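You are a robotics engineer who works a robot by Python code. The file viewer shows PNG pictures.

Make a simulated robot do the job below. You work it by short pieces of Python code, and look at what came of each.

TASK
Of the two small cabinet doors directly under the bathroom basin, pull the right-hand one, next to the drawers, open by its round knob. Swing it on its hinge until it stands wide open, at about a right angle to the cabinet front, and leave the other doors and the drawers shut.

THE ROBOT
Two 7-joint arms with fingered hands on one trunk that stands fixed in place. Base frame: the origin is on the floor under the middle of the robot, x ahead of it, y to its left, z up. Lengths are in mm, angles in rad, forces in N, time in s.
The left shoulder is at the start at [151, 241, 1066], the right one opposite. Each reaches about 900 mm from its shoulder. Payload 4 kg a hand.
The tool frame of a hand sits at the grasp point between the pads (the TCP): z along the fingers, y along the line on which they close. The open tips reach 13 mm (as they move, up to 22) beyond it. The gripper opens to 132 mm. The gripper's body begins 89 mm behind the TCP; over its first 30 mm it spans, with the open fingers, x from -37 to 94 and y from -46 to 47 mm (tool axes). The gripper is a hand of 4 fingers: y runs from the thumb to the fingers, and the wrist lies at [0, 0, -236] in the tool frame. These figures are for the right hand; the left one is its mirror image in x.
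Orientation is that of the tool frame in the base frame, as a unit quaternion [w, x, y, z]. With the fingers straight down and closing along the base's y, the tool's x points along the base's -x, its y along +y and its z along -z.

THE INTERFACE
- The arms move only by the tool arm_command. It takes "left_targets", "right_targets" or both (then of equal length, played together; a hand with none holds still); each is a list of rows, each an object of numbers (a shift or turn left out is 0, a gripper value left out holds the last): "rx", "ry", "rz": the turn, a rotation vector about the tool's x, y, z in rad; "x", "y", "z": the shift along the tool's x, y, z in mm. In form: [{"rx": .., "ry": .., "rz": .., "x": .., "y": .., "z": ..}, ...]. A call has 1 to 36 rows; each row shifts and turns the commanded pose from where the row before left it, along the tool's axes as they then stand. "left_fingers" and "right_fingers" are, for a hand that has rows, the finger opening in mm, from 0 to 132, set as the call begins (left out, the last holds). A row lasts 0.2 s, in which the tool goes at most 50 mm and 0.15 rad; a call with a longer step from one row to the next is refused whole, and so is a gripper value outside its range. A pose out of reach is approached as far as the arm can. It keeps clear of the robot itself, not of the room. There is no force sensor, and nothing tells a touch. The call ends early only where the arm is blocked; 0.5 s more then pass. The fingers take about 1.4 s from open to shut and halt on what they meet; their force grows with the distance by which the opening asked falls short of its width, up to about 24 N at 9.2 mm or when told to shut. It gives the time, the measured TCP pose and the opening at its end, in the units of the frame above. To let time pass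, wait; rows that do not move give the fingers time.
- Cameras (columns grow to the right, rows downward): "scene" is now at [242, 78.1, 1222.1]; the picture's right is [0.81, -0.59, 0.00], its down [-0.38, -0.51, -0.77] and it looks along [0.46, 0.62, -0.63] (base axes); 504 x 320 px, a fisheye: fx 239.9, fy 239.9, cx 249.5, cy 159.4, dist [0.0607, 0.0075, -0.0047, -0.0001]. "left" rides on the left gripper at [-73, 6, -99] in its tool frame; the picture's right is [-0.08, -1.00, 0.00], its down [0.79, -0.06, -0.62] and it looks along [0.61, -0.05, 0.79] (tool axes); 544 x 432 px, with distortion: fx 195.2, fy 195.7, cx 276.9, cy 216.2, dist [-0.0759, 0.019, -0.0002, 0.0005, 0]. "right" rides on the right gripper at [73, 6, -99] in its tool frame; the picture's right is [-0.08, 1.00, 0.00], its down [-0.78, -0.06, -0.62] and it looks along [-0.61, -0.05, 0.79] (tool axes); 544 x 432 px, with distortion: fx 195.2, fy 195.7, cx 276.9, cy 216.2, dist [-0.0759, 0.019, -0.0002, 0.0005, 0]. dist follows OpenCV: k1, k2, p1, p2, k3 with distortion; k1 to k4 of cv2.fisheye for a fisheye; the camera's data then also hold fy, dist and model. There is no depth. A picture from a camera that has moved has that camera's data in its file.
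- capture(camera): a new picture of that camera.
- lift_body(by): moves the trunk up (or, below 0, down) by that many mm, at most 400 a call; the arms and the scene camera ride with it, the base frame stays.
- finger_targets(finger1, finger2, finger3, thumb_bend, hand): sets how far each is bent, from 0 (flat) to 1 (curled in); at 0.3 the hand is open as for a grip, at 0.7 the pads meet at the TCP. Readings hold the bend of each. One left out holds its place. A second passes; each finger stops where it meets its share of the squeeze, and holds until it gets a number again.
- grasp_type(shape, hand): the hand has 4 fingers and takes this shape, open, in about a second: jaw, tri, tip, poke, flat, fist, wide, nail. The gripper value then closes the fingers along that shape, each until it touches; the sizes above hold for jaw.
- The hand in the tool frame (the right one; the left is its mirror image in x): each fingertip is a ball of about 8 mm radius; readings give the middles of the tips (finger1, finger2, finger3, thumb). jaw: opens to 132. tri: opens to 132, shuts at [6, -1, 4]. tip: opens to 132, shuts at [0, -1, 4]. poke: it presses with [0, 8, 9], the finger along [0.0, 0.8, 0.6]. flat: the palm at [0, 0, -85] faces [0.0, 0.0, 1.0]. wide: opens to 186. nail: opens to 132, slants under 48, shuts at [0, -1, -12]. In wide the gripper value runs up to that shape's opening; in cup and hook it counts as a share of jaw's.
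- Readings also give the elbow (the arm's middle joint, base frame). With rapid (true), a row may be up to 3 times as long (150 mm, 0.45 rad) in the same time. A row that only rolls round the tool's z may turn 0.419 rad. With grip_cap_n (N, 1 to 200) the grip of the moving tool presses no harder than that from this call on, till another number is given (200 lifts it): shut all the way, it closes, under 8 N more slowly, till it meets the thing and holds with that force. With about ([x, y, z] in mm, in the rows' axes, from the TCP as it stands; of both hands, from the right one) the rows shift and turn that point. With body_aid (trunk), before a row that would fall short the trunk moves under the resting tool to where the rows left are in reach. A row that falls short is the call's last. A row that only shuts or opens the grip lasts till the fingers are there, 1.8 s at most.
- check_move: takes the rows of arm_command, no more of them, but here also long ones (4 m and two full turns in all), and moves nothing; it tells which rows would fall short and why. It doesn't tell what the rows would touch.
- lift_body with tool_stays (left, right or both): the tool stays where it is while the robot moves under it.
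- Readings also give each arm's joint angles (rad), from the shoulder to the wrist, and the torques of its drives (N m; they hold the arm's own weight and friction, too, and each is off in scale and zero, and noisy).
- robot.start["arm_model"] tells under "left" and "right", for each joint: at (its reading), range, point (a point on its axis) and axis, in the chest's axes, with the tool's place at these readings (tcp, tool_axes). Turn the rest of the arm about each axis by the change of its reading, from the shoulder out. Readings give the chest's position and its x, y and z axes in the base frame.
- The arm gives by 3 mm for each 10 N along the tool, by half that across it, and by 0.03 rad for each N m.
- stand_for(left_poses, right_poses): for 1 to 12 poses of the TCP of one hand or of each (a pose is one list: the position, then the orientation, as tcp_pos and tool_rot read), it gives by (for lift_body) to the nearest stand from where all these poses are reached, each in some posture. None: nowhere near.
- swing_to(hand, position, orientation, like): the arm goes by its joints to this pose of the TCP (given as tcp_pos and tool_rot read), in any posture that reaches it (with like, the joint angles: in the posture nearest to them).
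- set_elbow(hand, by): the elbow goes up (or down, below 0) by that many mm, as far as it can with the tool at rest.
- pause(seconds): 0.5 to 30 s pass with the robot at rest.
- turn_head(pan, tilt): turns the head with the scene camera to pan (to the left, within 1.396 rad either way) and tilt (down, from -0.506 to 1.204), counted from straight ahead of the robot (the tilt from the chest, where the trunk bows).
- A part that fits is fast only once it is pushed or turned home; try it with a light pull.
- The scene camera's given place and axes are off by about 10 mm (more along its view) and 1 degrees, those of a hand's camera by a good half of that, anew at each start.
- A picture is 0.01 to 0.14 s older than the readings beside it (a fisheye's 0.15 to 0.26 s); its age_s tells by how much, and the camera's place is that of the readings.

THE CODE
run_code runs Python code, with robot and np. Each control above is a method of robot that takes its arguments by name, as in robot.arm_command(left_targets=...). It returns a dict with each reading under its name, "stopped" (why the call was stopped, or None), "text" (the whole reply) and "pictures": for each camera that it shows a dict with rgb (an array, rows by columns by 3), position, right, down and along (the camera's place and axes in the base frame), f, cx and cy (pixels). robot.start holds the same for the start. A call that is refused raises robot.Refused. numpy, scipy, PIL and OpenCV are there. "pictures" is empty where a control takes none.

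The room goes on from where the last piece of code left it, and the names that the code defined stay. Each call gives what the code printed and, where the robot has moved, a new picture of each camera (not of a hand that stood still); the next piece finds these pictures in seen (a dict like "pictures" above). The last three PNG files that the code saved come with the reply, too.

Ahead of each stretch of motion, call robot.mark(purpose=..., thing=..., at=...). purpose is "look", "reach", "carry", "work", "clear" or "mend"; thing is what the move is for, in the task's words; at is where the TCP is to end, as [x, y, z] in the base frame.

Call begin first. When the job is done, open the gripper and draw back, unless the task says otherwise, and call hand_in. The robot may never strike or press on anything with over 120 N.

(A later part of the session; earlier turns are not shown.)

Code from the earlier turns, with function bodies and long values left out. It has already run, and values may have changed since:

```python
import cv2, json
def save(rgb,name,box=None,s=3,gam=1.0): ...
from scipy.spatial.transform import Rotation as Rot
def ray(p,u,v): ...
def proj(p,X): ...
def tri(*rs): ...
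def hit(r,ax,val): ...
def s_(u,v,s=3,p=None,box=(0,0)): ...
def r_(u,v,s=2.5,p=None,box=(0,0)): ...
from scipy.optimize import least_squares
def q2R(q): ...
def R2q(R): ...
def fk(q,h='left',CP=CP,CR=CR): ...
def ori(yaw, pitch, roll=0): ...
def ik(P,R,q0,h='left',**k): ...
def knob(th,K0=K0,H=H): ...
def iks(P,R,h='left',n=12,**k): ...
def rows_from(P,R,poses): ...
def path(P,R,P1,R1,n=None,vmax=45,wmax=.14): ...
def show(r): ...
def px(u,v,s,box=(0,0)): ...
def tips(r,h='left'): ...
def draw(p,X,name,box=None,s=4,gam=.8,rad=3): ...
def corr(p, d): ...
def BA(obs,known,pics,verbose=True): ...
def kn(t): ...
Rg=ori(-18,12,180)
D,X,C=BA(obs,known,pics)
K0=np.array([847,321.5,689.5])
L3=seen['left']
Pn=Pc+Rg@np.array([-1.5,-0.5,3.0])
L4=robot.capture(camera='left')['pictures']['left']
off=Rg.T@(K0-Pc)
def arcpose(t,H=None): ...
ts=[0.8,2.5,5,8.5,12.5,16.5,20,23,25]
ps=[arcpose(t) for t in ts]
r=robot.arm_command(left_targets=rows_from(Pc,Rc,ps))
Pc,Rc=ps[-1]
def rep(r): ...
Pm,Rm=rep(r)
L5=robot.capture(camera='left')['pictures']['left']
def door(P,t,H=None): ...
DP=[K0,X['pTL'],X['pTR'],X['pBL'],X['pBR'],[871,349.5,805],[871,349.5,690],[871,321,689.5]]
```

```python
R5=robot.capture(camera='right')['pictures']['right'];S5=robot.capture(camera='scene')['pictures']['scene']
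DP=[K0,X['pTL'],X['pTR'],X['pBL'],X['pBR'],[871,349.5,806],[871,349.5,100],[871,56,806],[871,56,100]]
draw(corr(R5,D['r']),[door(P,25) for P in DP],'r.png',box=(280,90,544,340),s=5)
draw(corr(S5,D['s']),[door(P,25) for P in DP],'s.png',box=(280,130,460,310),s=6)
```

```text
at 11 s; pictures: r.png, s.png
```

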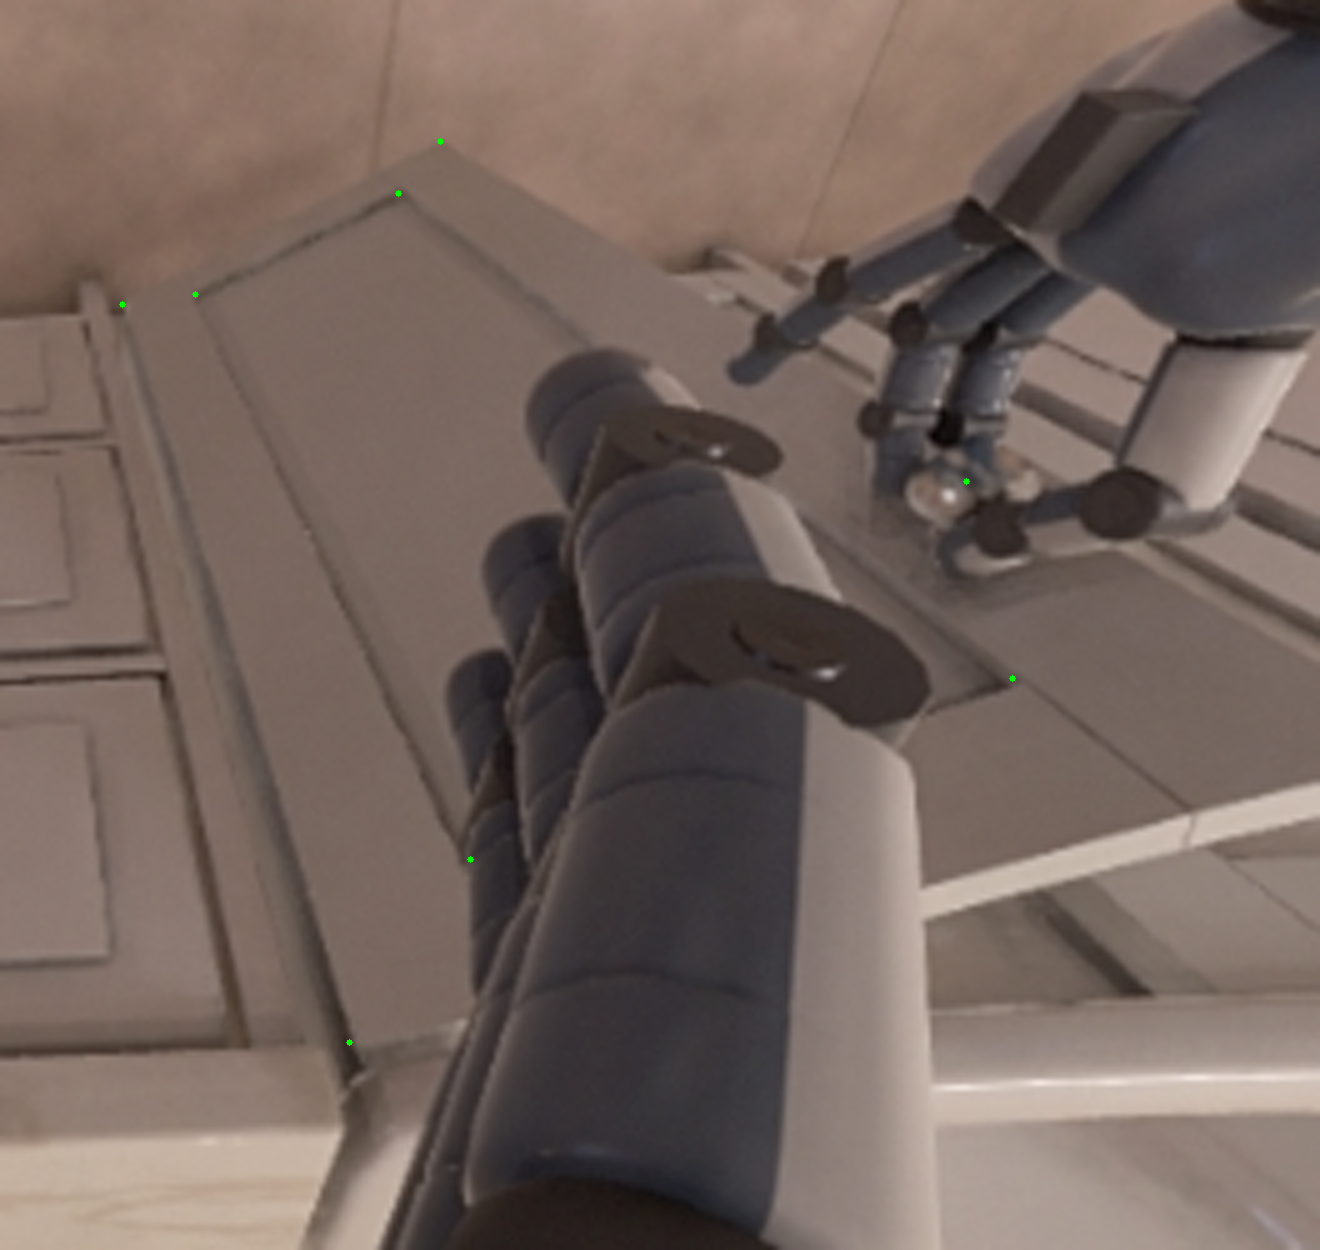

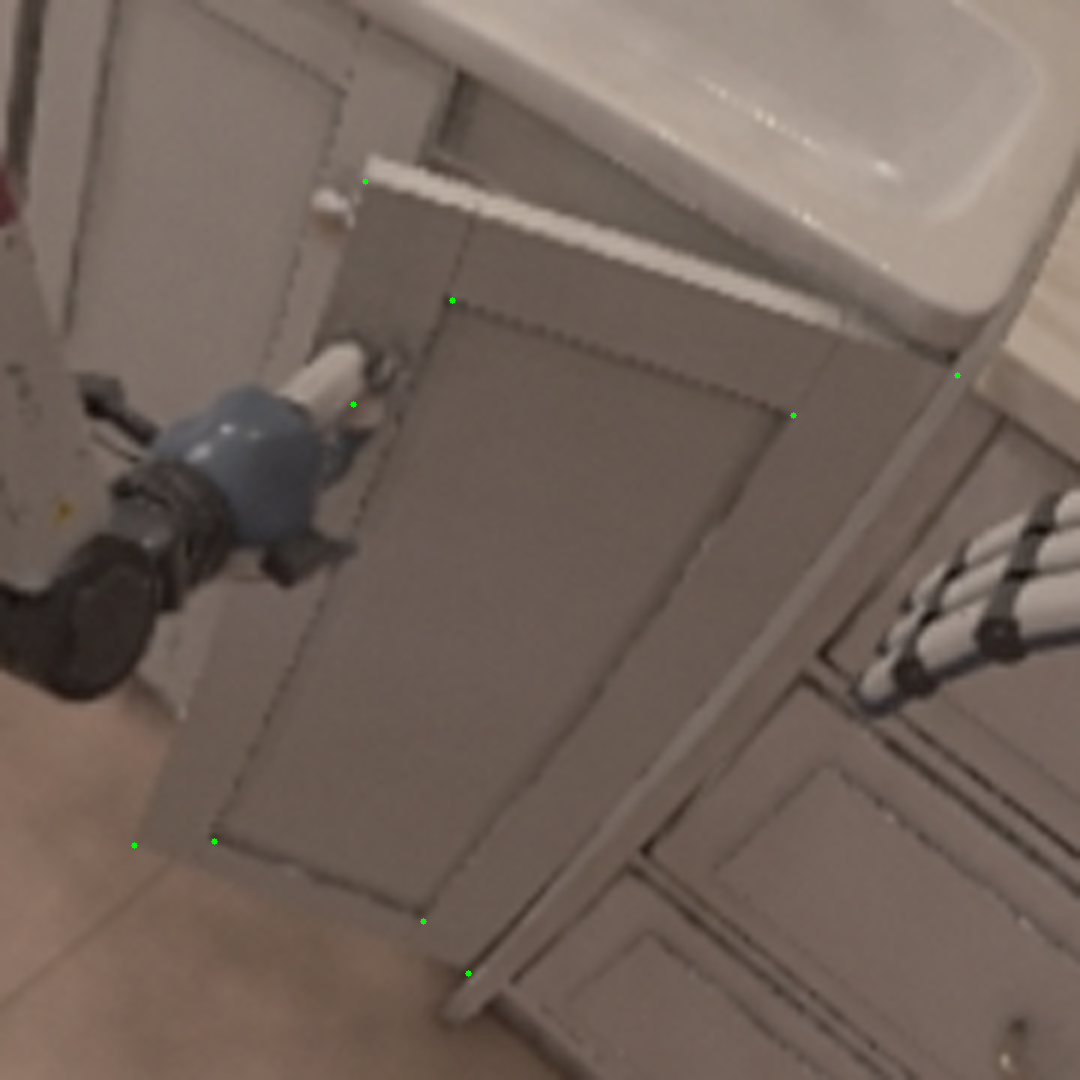

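```python
def fitdoor(sets,H0=(874,58),verbose=True):
    def f(x):
        res=[(x[0]-H0[0])/8,(x[1]-H0[1])/5]
        for i,s in enumerate(sets):
            for cam,P,uv,sg in s: res+=list((proj(cam,knob(x[2+i],np.array(P,float),x[:2]))[0]-uv)/sg)
        return np.array(res)
    s=least_squares(f,np.r_[H0,[25+30*i for i in range(len(sets))]],loss='soft_l1')
    print(s.x,np.sqrt(np.diag(np.linalg.inv(s.jac.T@s.jac))),s.fun);return s.x
cR,cS,cL=corr(R5,D['r']),corr(S5,D['s']),corr(L5,D['l'])
set1=[(cR,X['pTL'],px(1017,683,5,(280,90)),1),(cR,X['pBL'],px(401,194,5,(280,90)),1),(cR,X['pBR'],px(197,296,5,(280,90)),1),
(cS,X['pTL'],px(452,297,6,(280,130)),1),(cS,X['pTR'],px(795,414,6,(280,130)),1),(cS,X['pBL'],px(213,838,6,(280,130)),1),
(cL,X['pTL'],px(800,465,3,(100,60)),1.5),(cL,X['pTR'],px(664,629,3,(100,60)),1.5),(cL,K0,px(527,445,3,(100,60)),1.5)]
x=fitdoor([set1])
print('knob in tool now',Rm.T@(knob(x[2],K0,x[:2])-Pm))
```

```text
[873.74  59.64  24.59] [2.39 3.92 0.44] [-0.03  0.33 -0.52 -0.13 -0.26  0.22 -0.2  -0.13 -0.11 -0.07 -0.61 -0.29
  0.14 -0.09  0.59  0.68  0.61  0.38 -0.35 -0.48]
knob in tool now [-8.25 -3.09 -4.34]
at 11 s; pictures: none, as the robot has not moved
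```

```python
H=np.array([873.,59.])
ts=[26.5,29.5,34,39,44,49,54,59,63,66.5,68]
ps=[arcpose(t) for t in ts]
c=robot.check_move(left_targets=rows_from(Pc,Rc,ps+[arcpose(t) for t in (72,76,80,84,88,91)]));print(c['text'][:300])
if c['text'].startswith('every'):
    robot.mark(purpose='work',thing='right-hand cabinet door under the basin, by its round knob',at=[float(a) for a in ps[-1][0]])
    r=robot.arm_command(left_targets=rows_from(Pc,Rc,ps));show(r);Pc,Rc=ps[-1];r6=r
    Pm,Rm=rep(r)
    L6,R6,S6=[robot.capture(camera=c)['pictures'][c] for c in('left','right','scene')]
    draw(corr(L6,D['l']),np.r_[tips(r),[door(P,68) for P in DP]],'l.png',box=(100,60,544,340),s=3)
    draw(corr(R6,D['r']),[door(P,68) for P in DP],'r.png',box=(244,0,544,340),s=4)
    draw(corr(S6,D['s']),[door(P,68) for P in DP],'s.png',box=(240,130,480,320),s=5)
```

```text
every row is in reach
left fingertips at the last pose, as now bent (base frame): [[605.0, 46.0, 678.0], [621.0, 29.0, 671.0], [624.0, 2.0, 609.0], [625.0, 33.0, 709.0]]
{'stopped': None, 'time': 14.1, 'left_tcp_pos': [626.1, 130.9, 685.1], 'left_tool_rot': [-0.533, 0.666, -0.408, 0.325], 'left_grip_width': 18.7, 'left_shape': 'tri', 'left_bend': [0.72, 0.67, 0.26, 0.62], 'left_fingertips': [[-22.9, 5.5, 2.1], [0.1, 13.3, 5.3], [23.3, 78.3, 3.3], [0.0, -21.4, 3.0]], 'left_joint angles': [1.295, 0.325, 1.323, 1.716, 2.786, -1.962, -1.14], 'left_joint torques': [19.29, -3.34, 7.72, 2.91, -3.15, 0.33, -0.1], 'left_elbow': [409.2, 322.8, 852.1], 'right_tcp_pos': [635.9, -47.6, 873.5], "left joints allow a turn about the tool's z of": [1.92, -4.712], 'chest position': [132.3, 0.6, 1074.3]}
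cmd [629.05 131.67 686.37] err [-2.95 -0.77 -1.27] turn err [-0.73 -0.54 -0.  ]
at 14 s; pictures: scene, left, l.png, r.png, s.png
```

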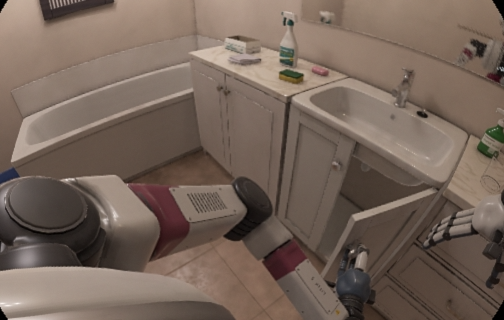

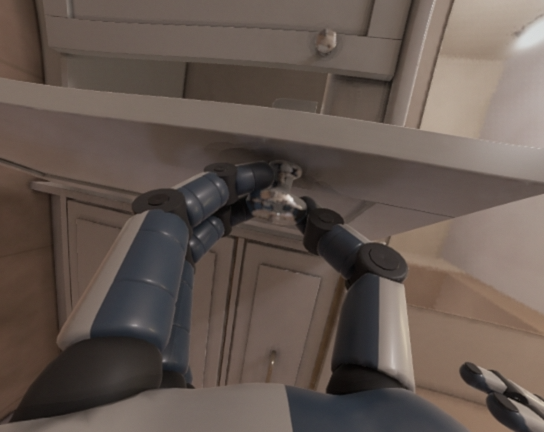

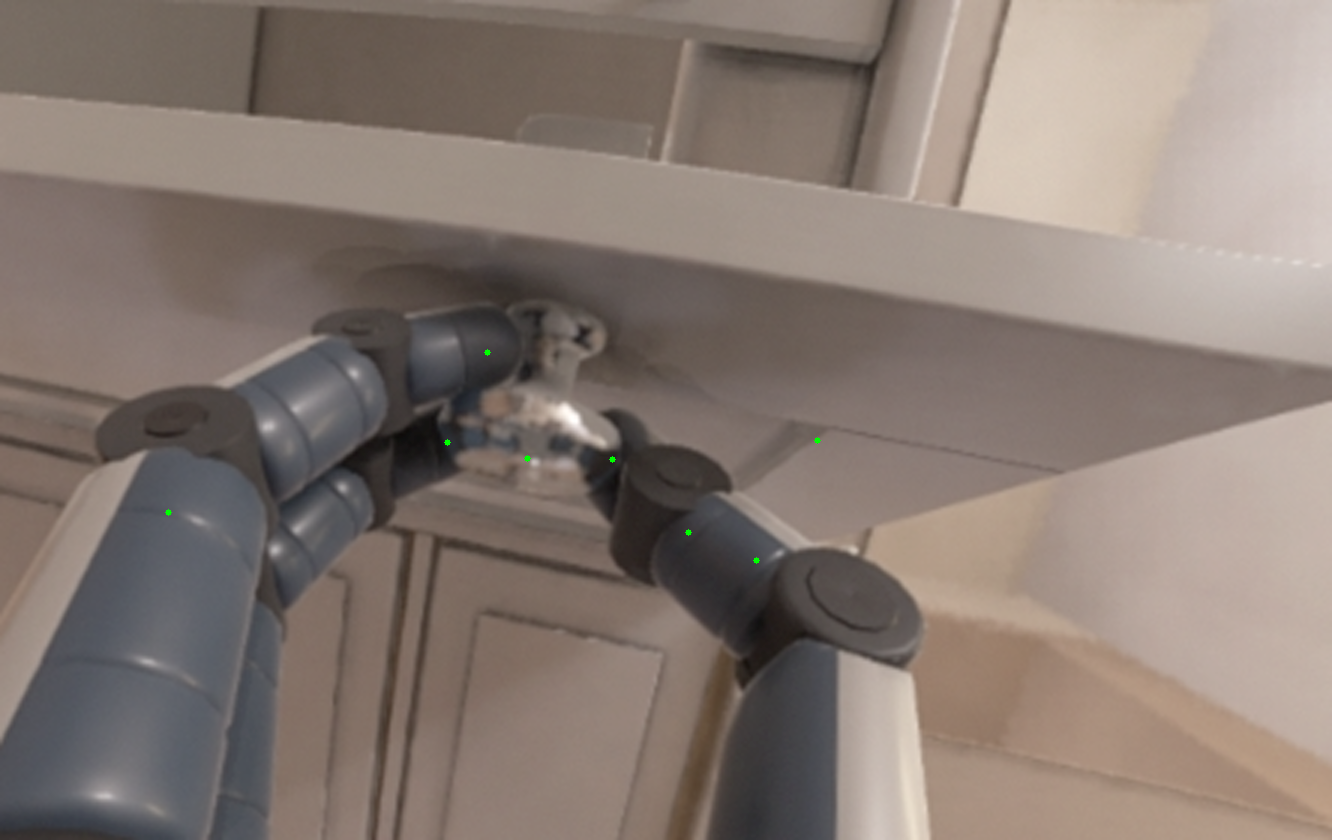

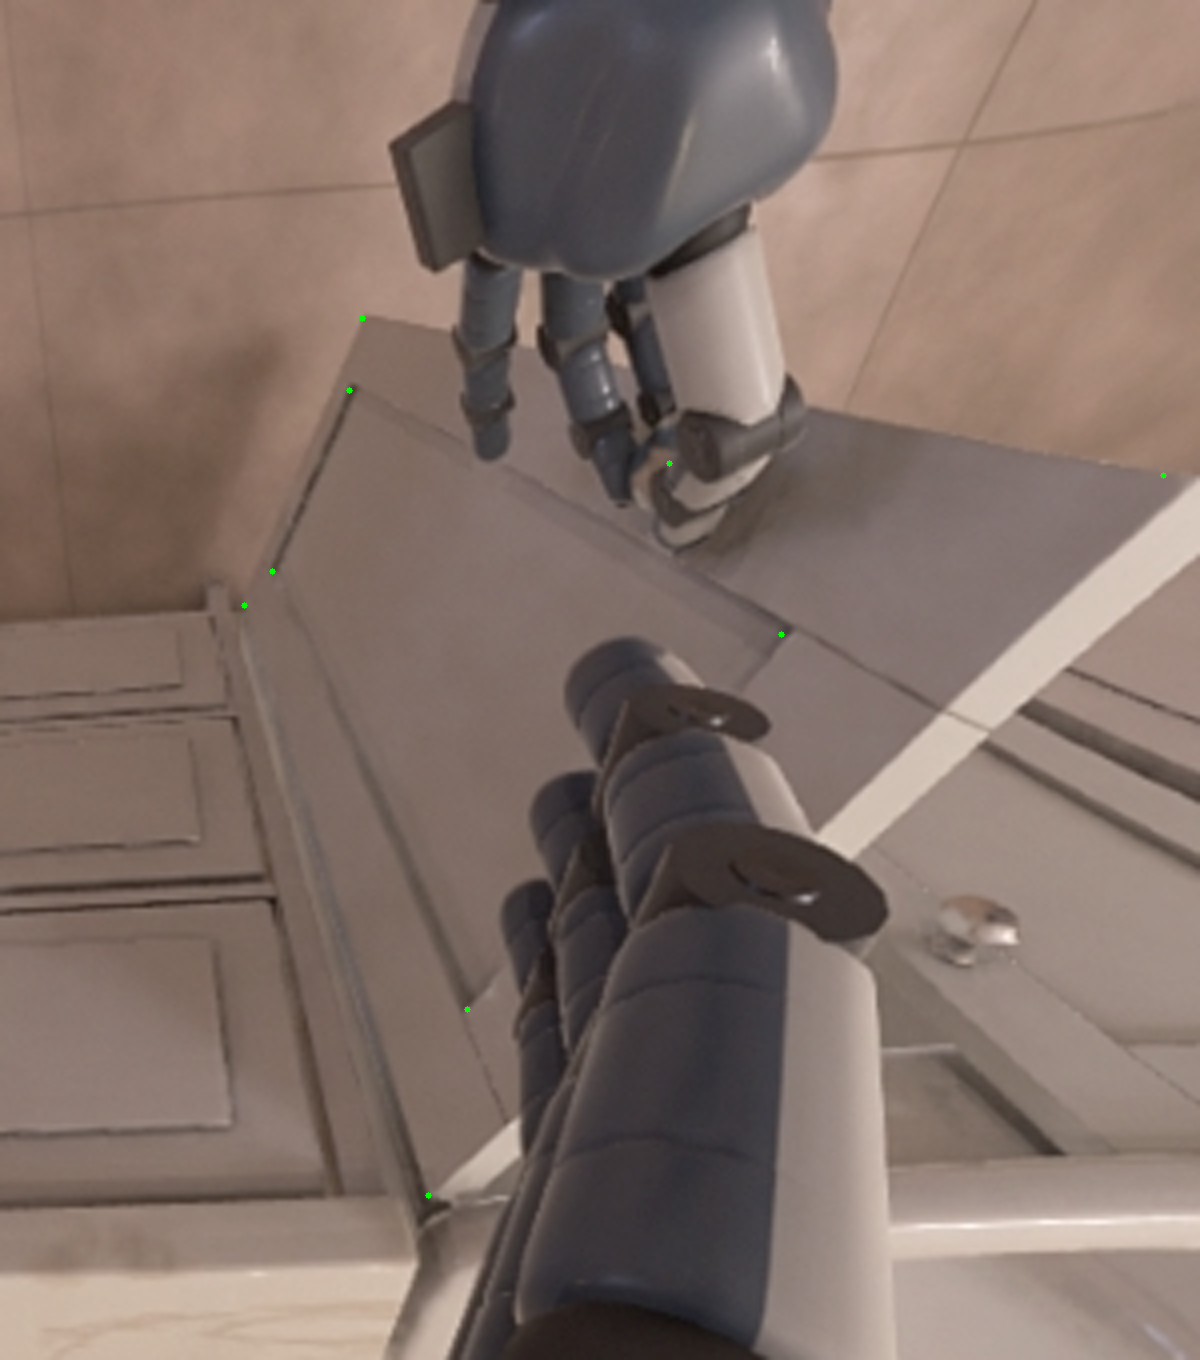

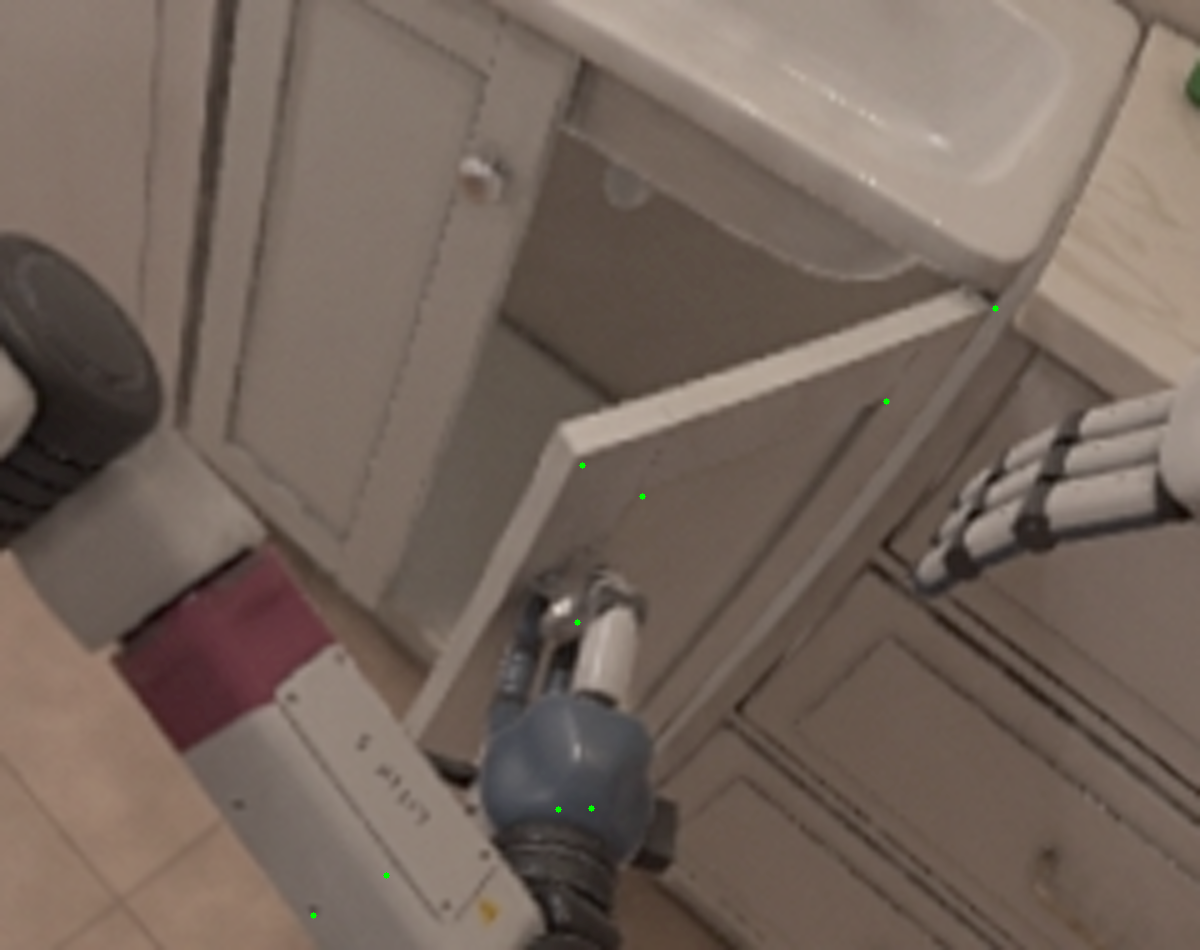

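```python
cR,cS,cL=corr(R6,D['r']),corr(S6,D['s']),corr(L6,D['l'])
set2=[(cR,X['pTL'],px(794,629,4,(244,0)),1),(cR,X['pBL'],px(353,386,4,(244,0)),1),(cR,X['pTR'],px(470,1008,4,(244,0)),1),
(cS,X['pTR'],px(886,397,5,(240,130)),1.5),(cL,X['pTL'],px(826,426,3,(100,60)),1.5),(cL,K0,px(532,440,3,(100,60)),1.5)]
x=fitdoor([set1,set2]);Hn=x[:2]
kt=Rm.T@(knob(x[3],K0,Hn)-Pm);print('knob in tool now',kt,'vs cmd',Rc.T@(knob(x[3],K0,Hn)-Pc))
def arc2(t,ye=39):
    y68=-18+59*68/90
    R=ori(y68+(ye-y68)*(t-x[3])/(90-x[3]),12,180);return (knob(t,K0,Hn)-R@kt,R)
for ye in (37,39,41):
    ps=[arc2(t,ye) for t in (69,71.5,75,78.5,82,85,87.5,89.3,90)]
    Pe,Re=ps[-1]
    back=[(Pe+np.array([-40,-35,0]),Re),(Pe+np.array([-85,-45,10]),ori(ye-12,12,180))]
    c=robot.check_move(left_targets=rows_from(Pc,Rc,ps+back));print(ye,Pe,c['text'][:330])
```

```text
[871.58  57.63  24.53  67.23] [1.1  1.74 0.28 0.49] [-0.3  -0.07  0.26 -0.53 -0.03  0.   -0.01 -0.36 -0.49 -0.1  -0.94 -0.27
 -0.1  -0.11  0.97  0.52  0.66  0.53 -0.47 -0.79 -0.35  0.39  0.    0.55
  0.04 -0.43 -0.37  0.64 -0.83  0.04 -0.51 -0.23]
knob in tool now [-8.87 -3.46 -4.58] vs cmd [-9.46 -1.65 -7.28]
37 [616.05  28.23 685.17] every row is in reach
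left fingertips at the last pose, as now bent (base frame): [[521.0, 3.0, 690.0], [532.0, -17.0, 682.0], [528.0, -44.0, 619.0], [537.0, -15.0, 716.0]]
39 [616.22  28.52 685.17] every row is in reach
left fingertips at the last pose, as now bent (base frame): [[520.0, 3.0, 690.0], [532.0, -17.0, 682.0], [530.0, -44.0, 619.0], [537.0, -14.0, 716.0]]
41 [616.37  28.82 685.17] every row is in reach
left fingertips at the last pose, as now bent (base frame): [[520.0, 3.0, 689.0], [532.0, -17.0, 682.0], [531.0, -44.0, 618.0], [537.0, -14.0, 715.0]]
at 14 s; pictures: scene
```

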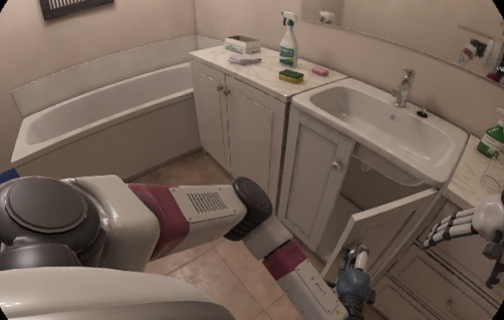

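```python
H=Hn.copy()
ps=[arc2(t,39) for t in (68.7,71.3,74.8,78.3,81.8,84.8,87.2,88.7,89.3)]
robot.mark(purpose='work',thing='right-hand cabinet door under the basin, by its round knob',at=[float(a) for a in ps[-1][0]])
r=robot.arm_command(left_targets=rows_from(Pc,Rc,ps));show(r);Pc,Rc=ps[-1];r7=r
Pm,Rm=rep(r)
L7,R7,S7=[robot.capture(camera=c)['pictures'][c] for c in('left','right','scene')]
draw(corr(L7,D['l']),np.r_[tips(r),[door(P,90) for P in DP]],'l.png',box=(100,60,544,340),s=3)
draw(corr(R7,D['r']),[door(P,90) for P in DP],'r.png',box=(200,0,500,340),s=4)
draw(corr(S7,D['s']),[door(P,90) for P in DP],'s.png',box=(264,130,504,320),s=5)
```

```text
{'stopped': None, 'time': 16.3, 'left_tcp_pos': [617.9, 31.1, 684.7], 'left_tool_rot': [-0.563, 0.707, -0.334, 0.267], 'left_grip_width': 17.5, 'left_shape': 'tri', 'left_bend': [0.72, 0.67, 0.26, 0.62], 'left_fingertips': [[-23.9, 4.1, 2.6], [0.1, 13.3, 5.3], [23.3, 78.3, 3.3], [0.0, -21.4, 3.0]], 'left_joint angles': [1.002, -0.073, 1.733, 1.299, 2.428, -1.981, -1.382], 'left_joint torques': [13.1, -8.7, 2.67, 5.57, -1.85, -0.05, -0.15], 'left_elbow': [347.8, 186.4, 787.2], 'right_tcp_pos': [635.4, -48.6, 870.5], "left joints allow a turn about the tool's z of": [1.571, -4.538], 'chest position': [133.9, 1.0, 1073.5]}
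cmd [615.91  31.69 685.17] err [ 1.99 -0.59 -0.47] turn err [-0.9  -0.71 -0.24]
at 16 s; pictures: scene, left, l.png, r.png, s.png
```

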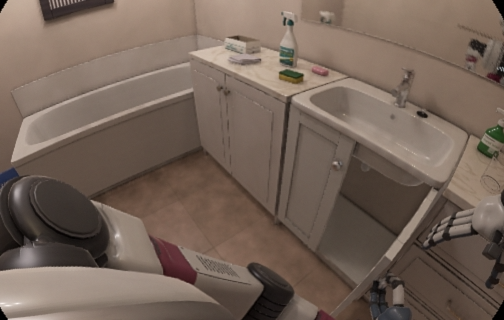

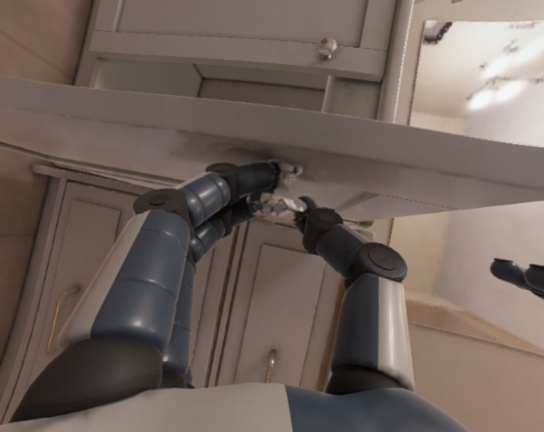

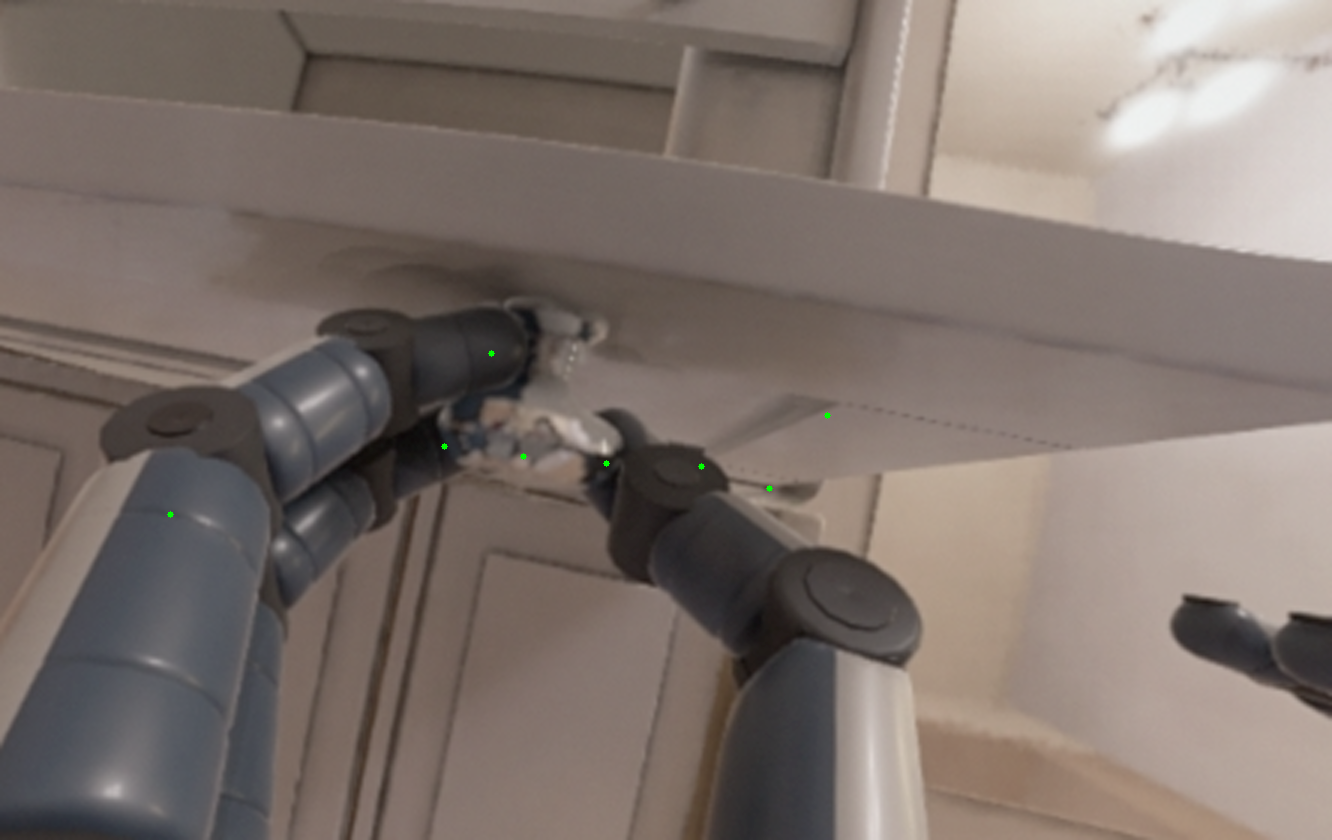

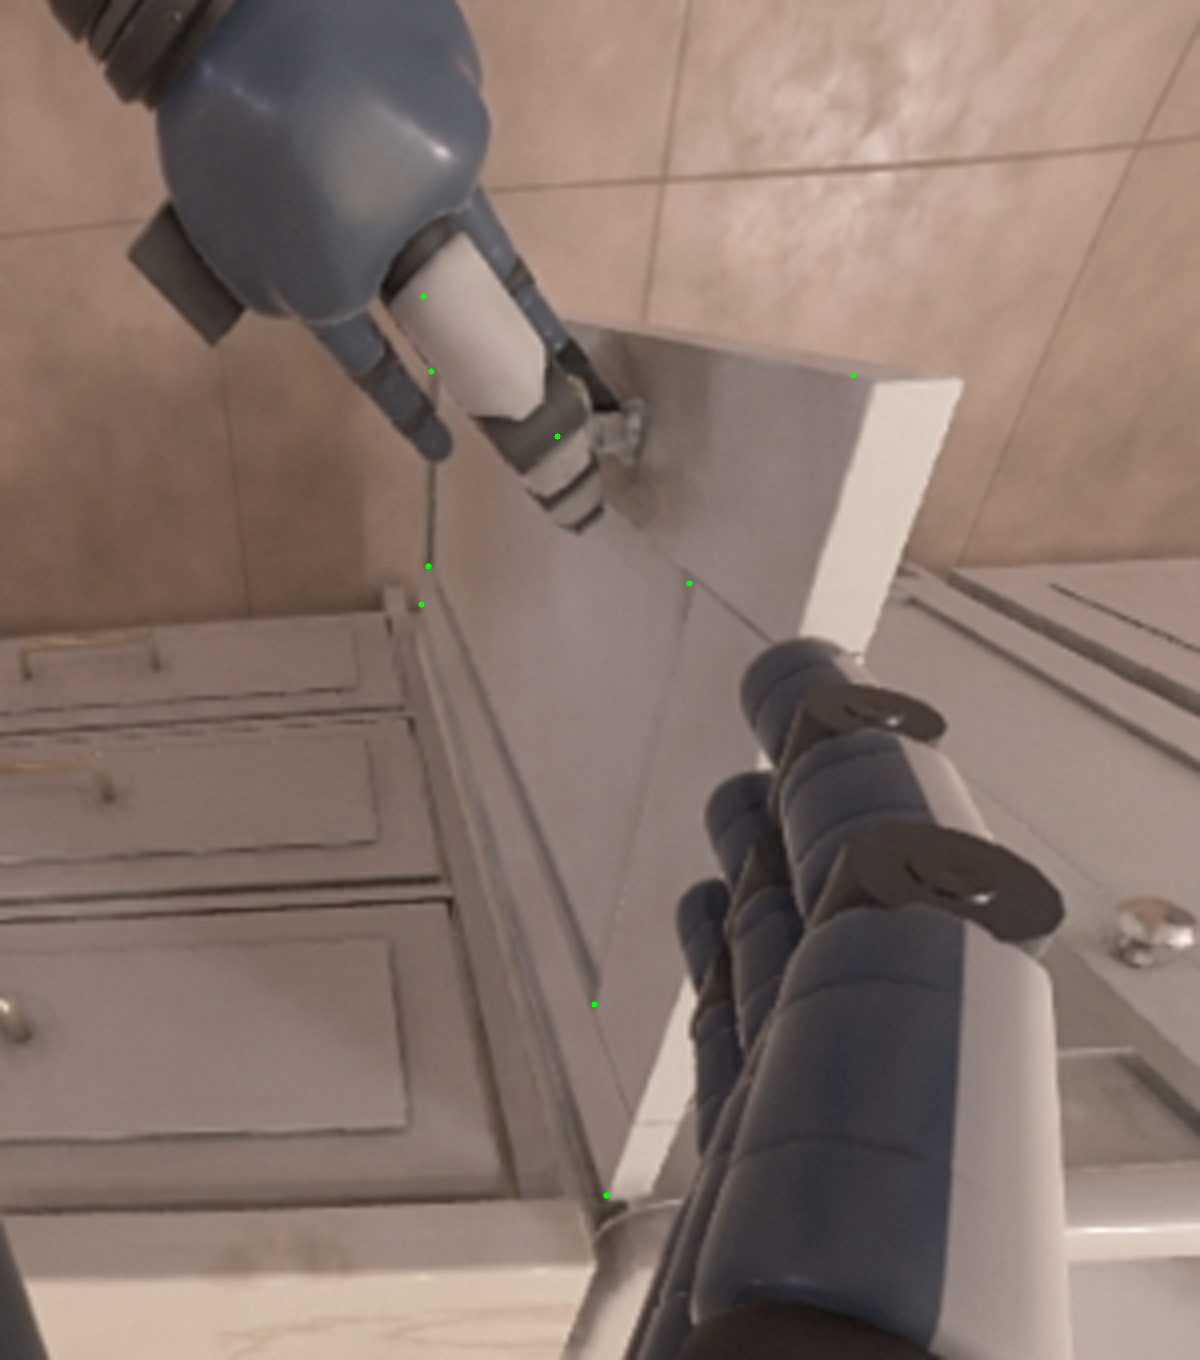

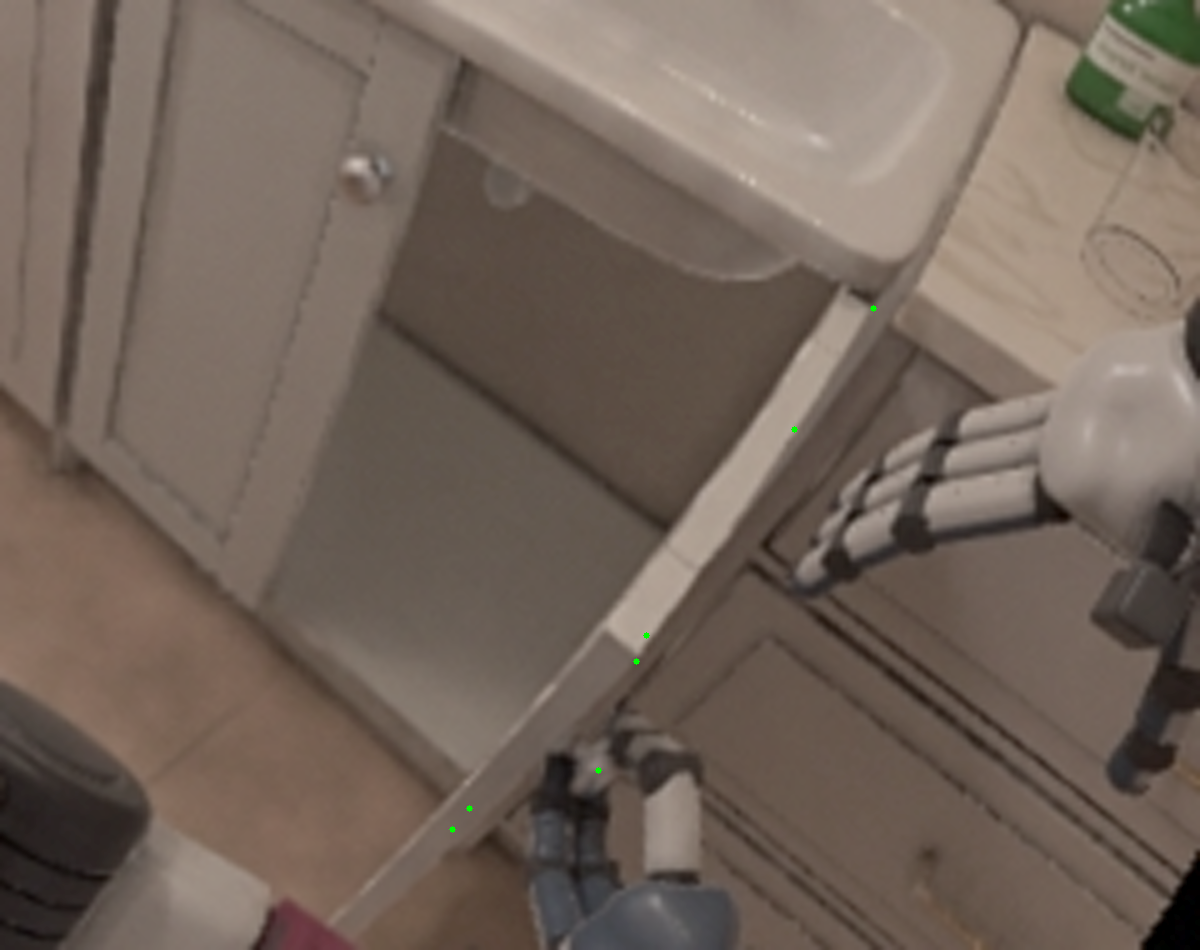

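```python
Pend=Pc+np.array([-90,-50,10.]);Rend=ori(27,12,180)
ps=[(Pc+np.array([-3,-3,0.]),Rc),(Pc+np.array([-14,-13,0.]),Rc),(Pc+np.array([-34,-29,2.]),ori(37,12,180)),(Pc+np.array([-57,-41,5.]),ori(33,12,180)),(Pc+np.array([-78,-48,8.]),ori(29,12,180)),(Pend,Rend)]
c=robot.check_move(left_targets=rows_from(Pc,Rc,ps));print(c['text'][:250])
if c['text'].startswith('every'):
    robot.mark(purpose='clear',thing='round knob of the right-hand door under the basin',at=[float(a) for a in Pend])
    r=robot.arm_command(left_targets=[dict(x=0,y=0,z=0)],left_fingers=70);print(r['left_grip_width'],r['left_fingertips'],r['left_tcp_pos'])
    if r['left_grip_width']>55:
        r=robot.arm_command(left_targets=rows_from(Pc,Rc,ps),left_fingers=132);show(r);Pc,Rc=ps[-1]
        Pm,Rm=rep(r)
    L8,R8,S8=[robot.capture(camera=c)['pictures'][c] for c in('left','right','scene')]
    draw(corr(R8,D['r']),[door(P,90) for P in DP],'r.png',s=2.5)
    draw(corr(S8,D['s']),[door(P,90) for P in DP],'s.png',s=3)
```

```text
every row is in reach
left fingertips at the last pose, as now bent (base frame): [[515.0, 1.0, 690.0], [527.0, -19.0, 682.0], [524.0, -46.0, 619.0], [531.0, -16.0, 716.0]]
69.2 [[-23.0, 42.9, 4.7], [0.3, 43.2, 5.4], [23.0, 97.9, -7.5], [-0.3, -44.6, 3.3]] [614.9, 31.3, 686.4]
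{'stopped': None, 'time': 19.6, 'left_tcp_pos': [526.5, -18.6, 695.7], 'left_tool_rot': [-0.535, 0.664, -0.406, 0.329], 'left_grip_width': 131.6, 'left_shape': 'tri', 'left_bend': [0.3, 0.3, 0.03, 0.3], 'left_fingertips': [[-22.9, 73.5, 5.6], [0.0, 74.1, 4.9], [23.2, 99.2, -9.1], [0.6, -76.1, 3.9]], 'left_joint angles': [0.653, -0.079, 1.824, 1.55, 1.981, -1.827, -1.634], 'left_joint torques': [7.22, -8.16, 1.44, 5.26, -1.09, 0.04, -0.05], 'left_elbow': [239.9, 183.4, 737.0], 'right_tcp_pos': [635.1, -48.7, 870.7], "left joints allow a turn about the tool's z of": [1.396, -4.712], 'chest position': [133.5, 0.7, 1073.6]}
cmd [525.91 -18.31 695.17] err [ 0.59 -0.29  0.53] turn err [-0.19  0.03 -0.14]
at 20 s; pictures: scene, left, r.png, s.png
```

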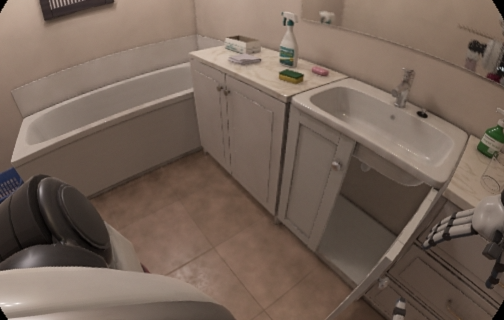

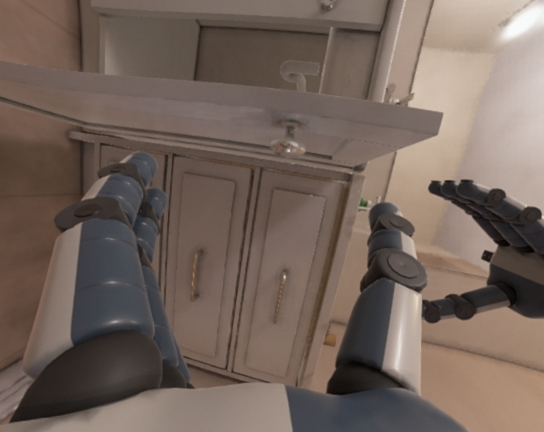

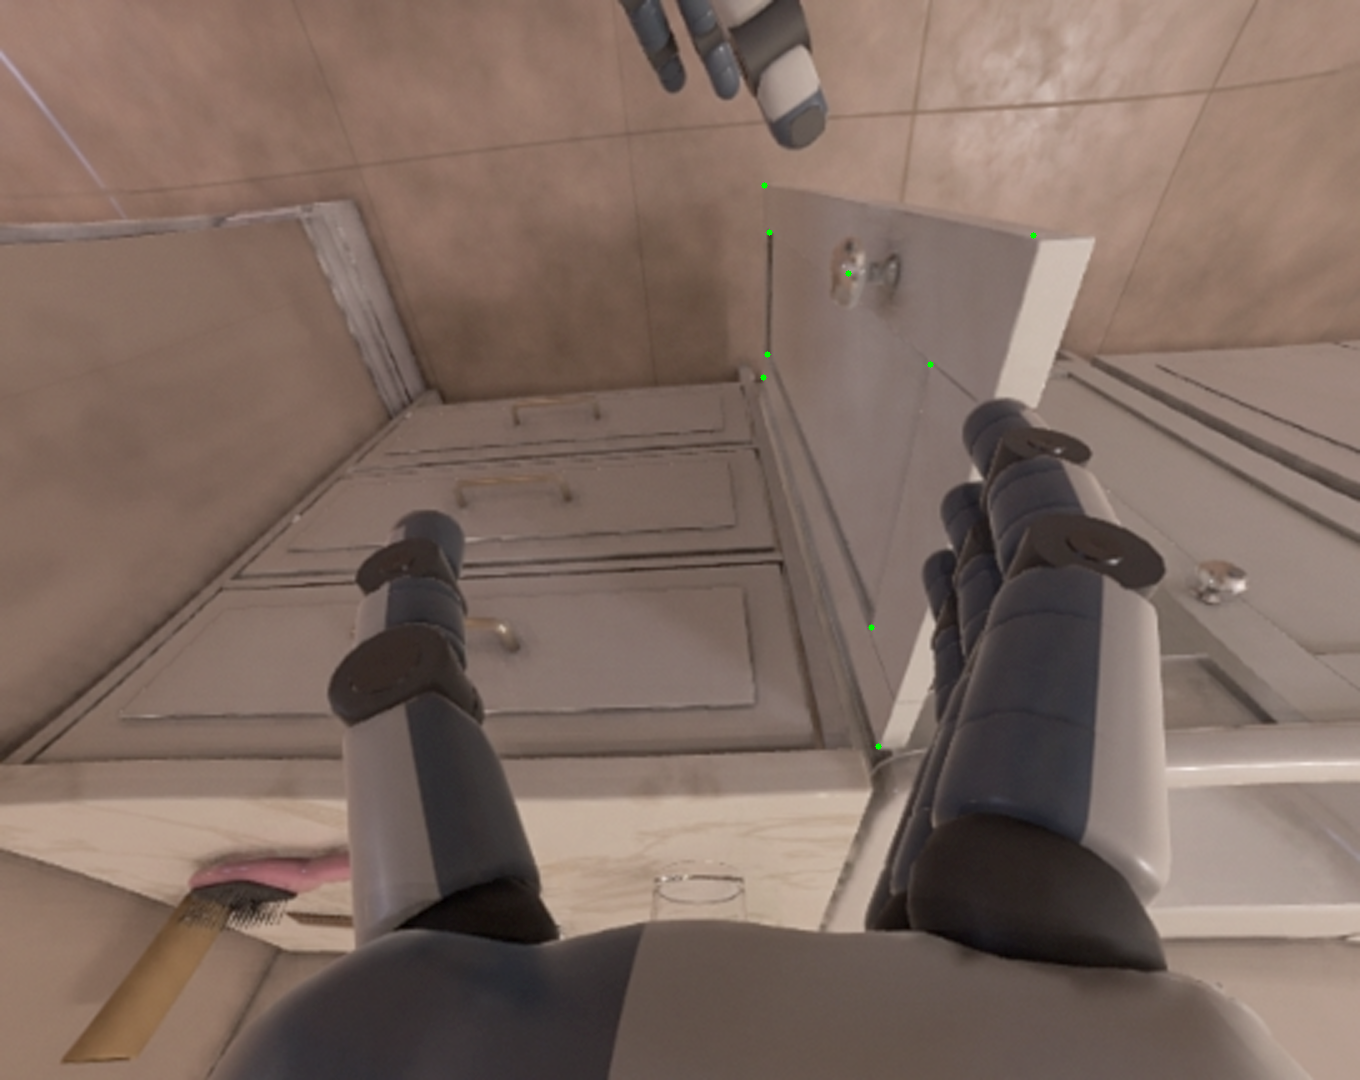

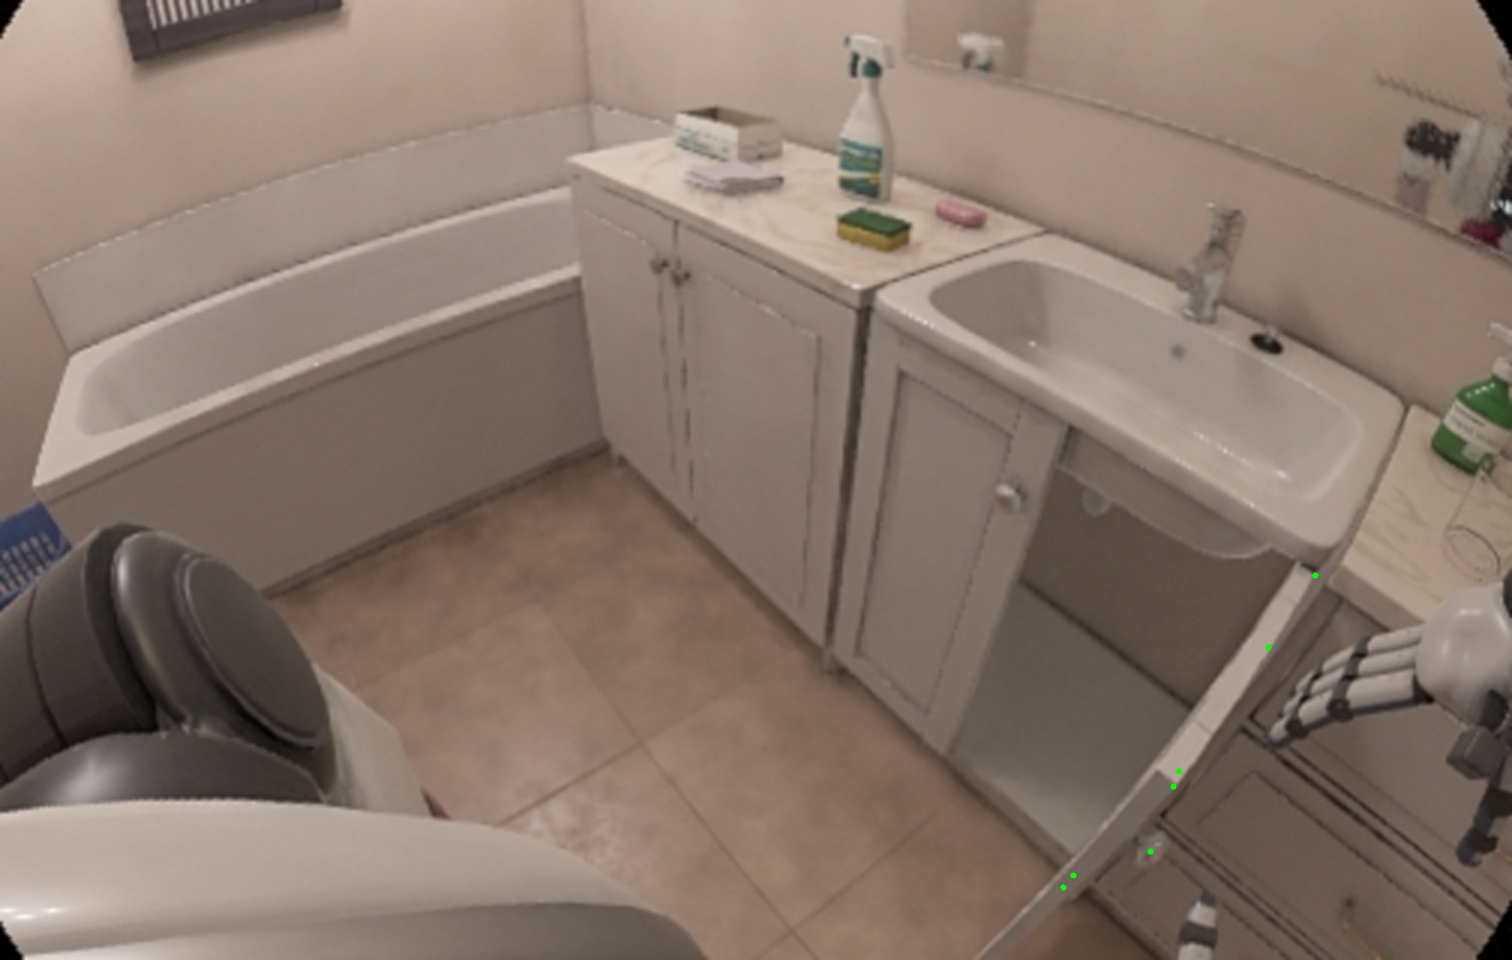

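```python
import time;time.sleep(3)
c=robot.capture(camera='right');R9=c['pictures']['right'];print(c.get('time'))
g=lambda p:cv2.cvtColor(p['rgb'][60:170,300:450],cv2.COLOR_RGB2GRAY).astype(np.float32)
print('door shift px',cv2.phaseCorrelate(g(R8),g(R9)))
draw(corr(R9,D['r']),[door(P,90) for P in DP],'r.png',box=(280,40,480,320),s=4)
```

```text
None
door shift px ((-0.0037561021914598314, 0.016550167277237904), 0.9725965314441257)
at 20 s; pictures: r.png
```

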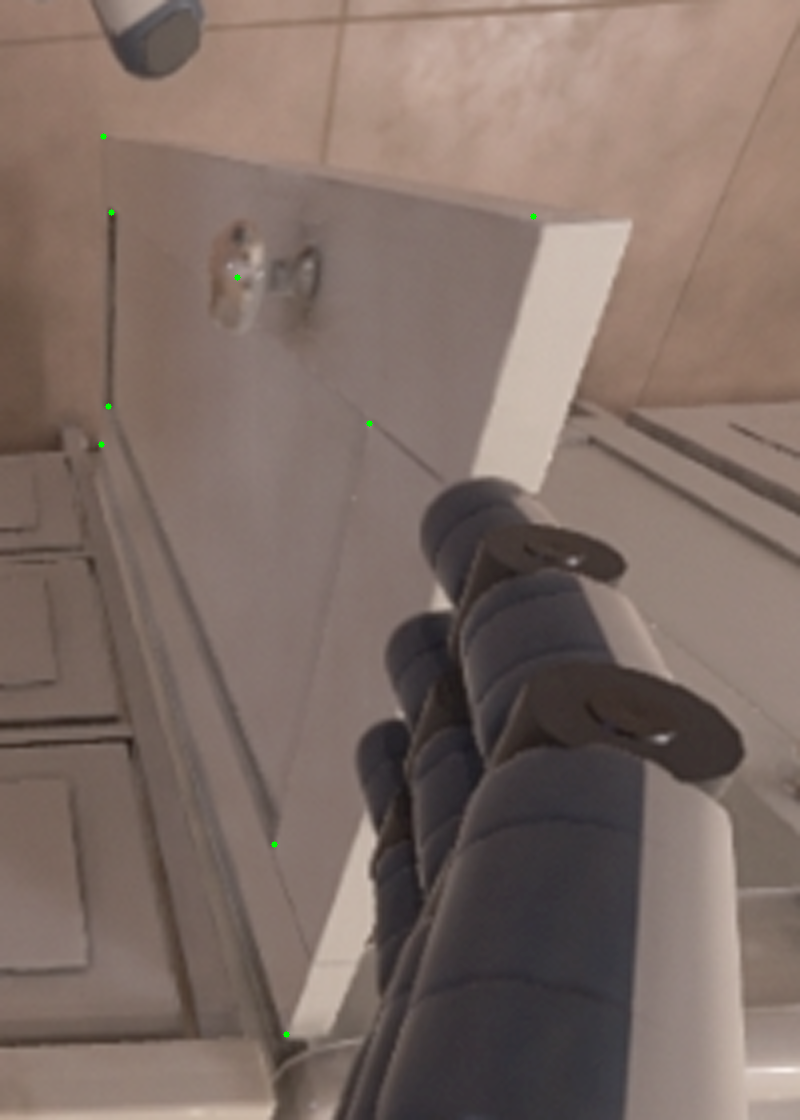

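Request:
hand_in()

```text
Handed in.
```

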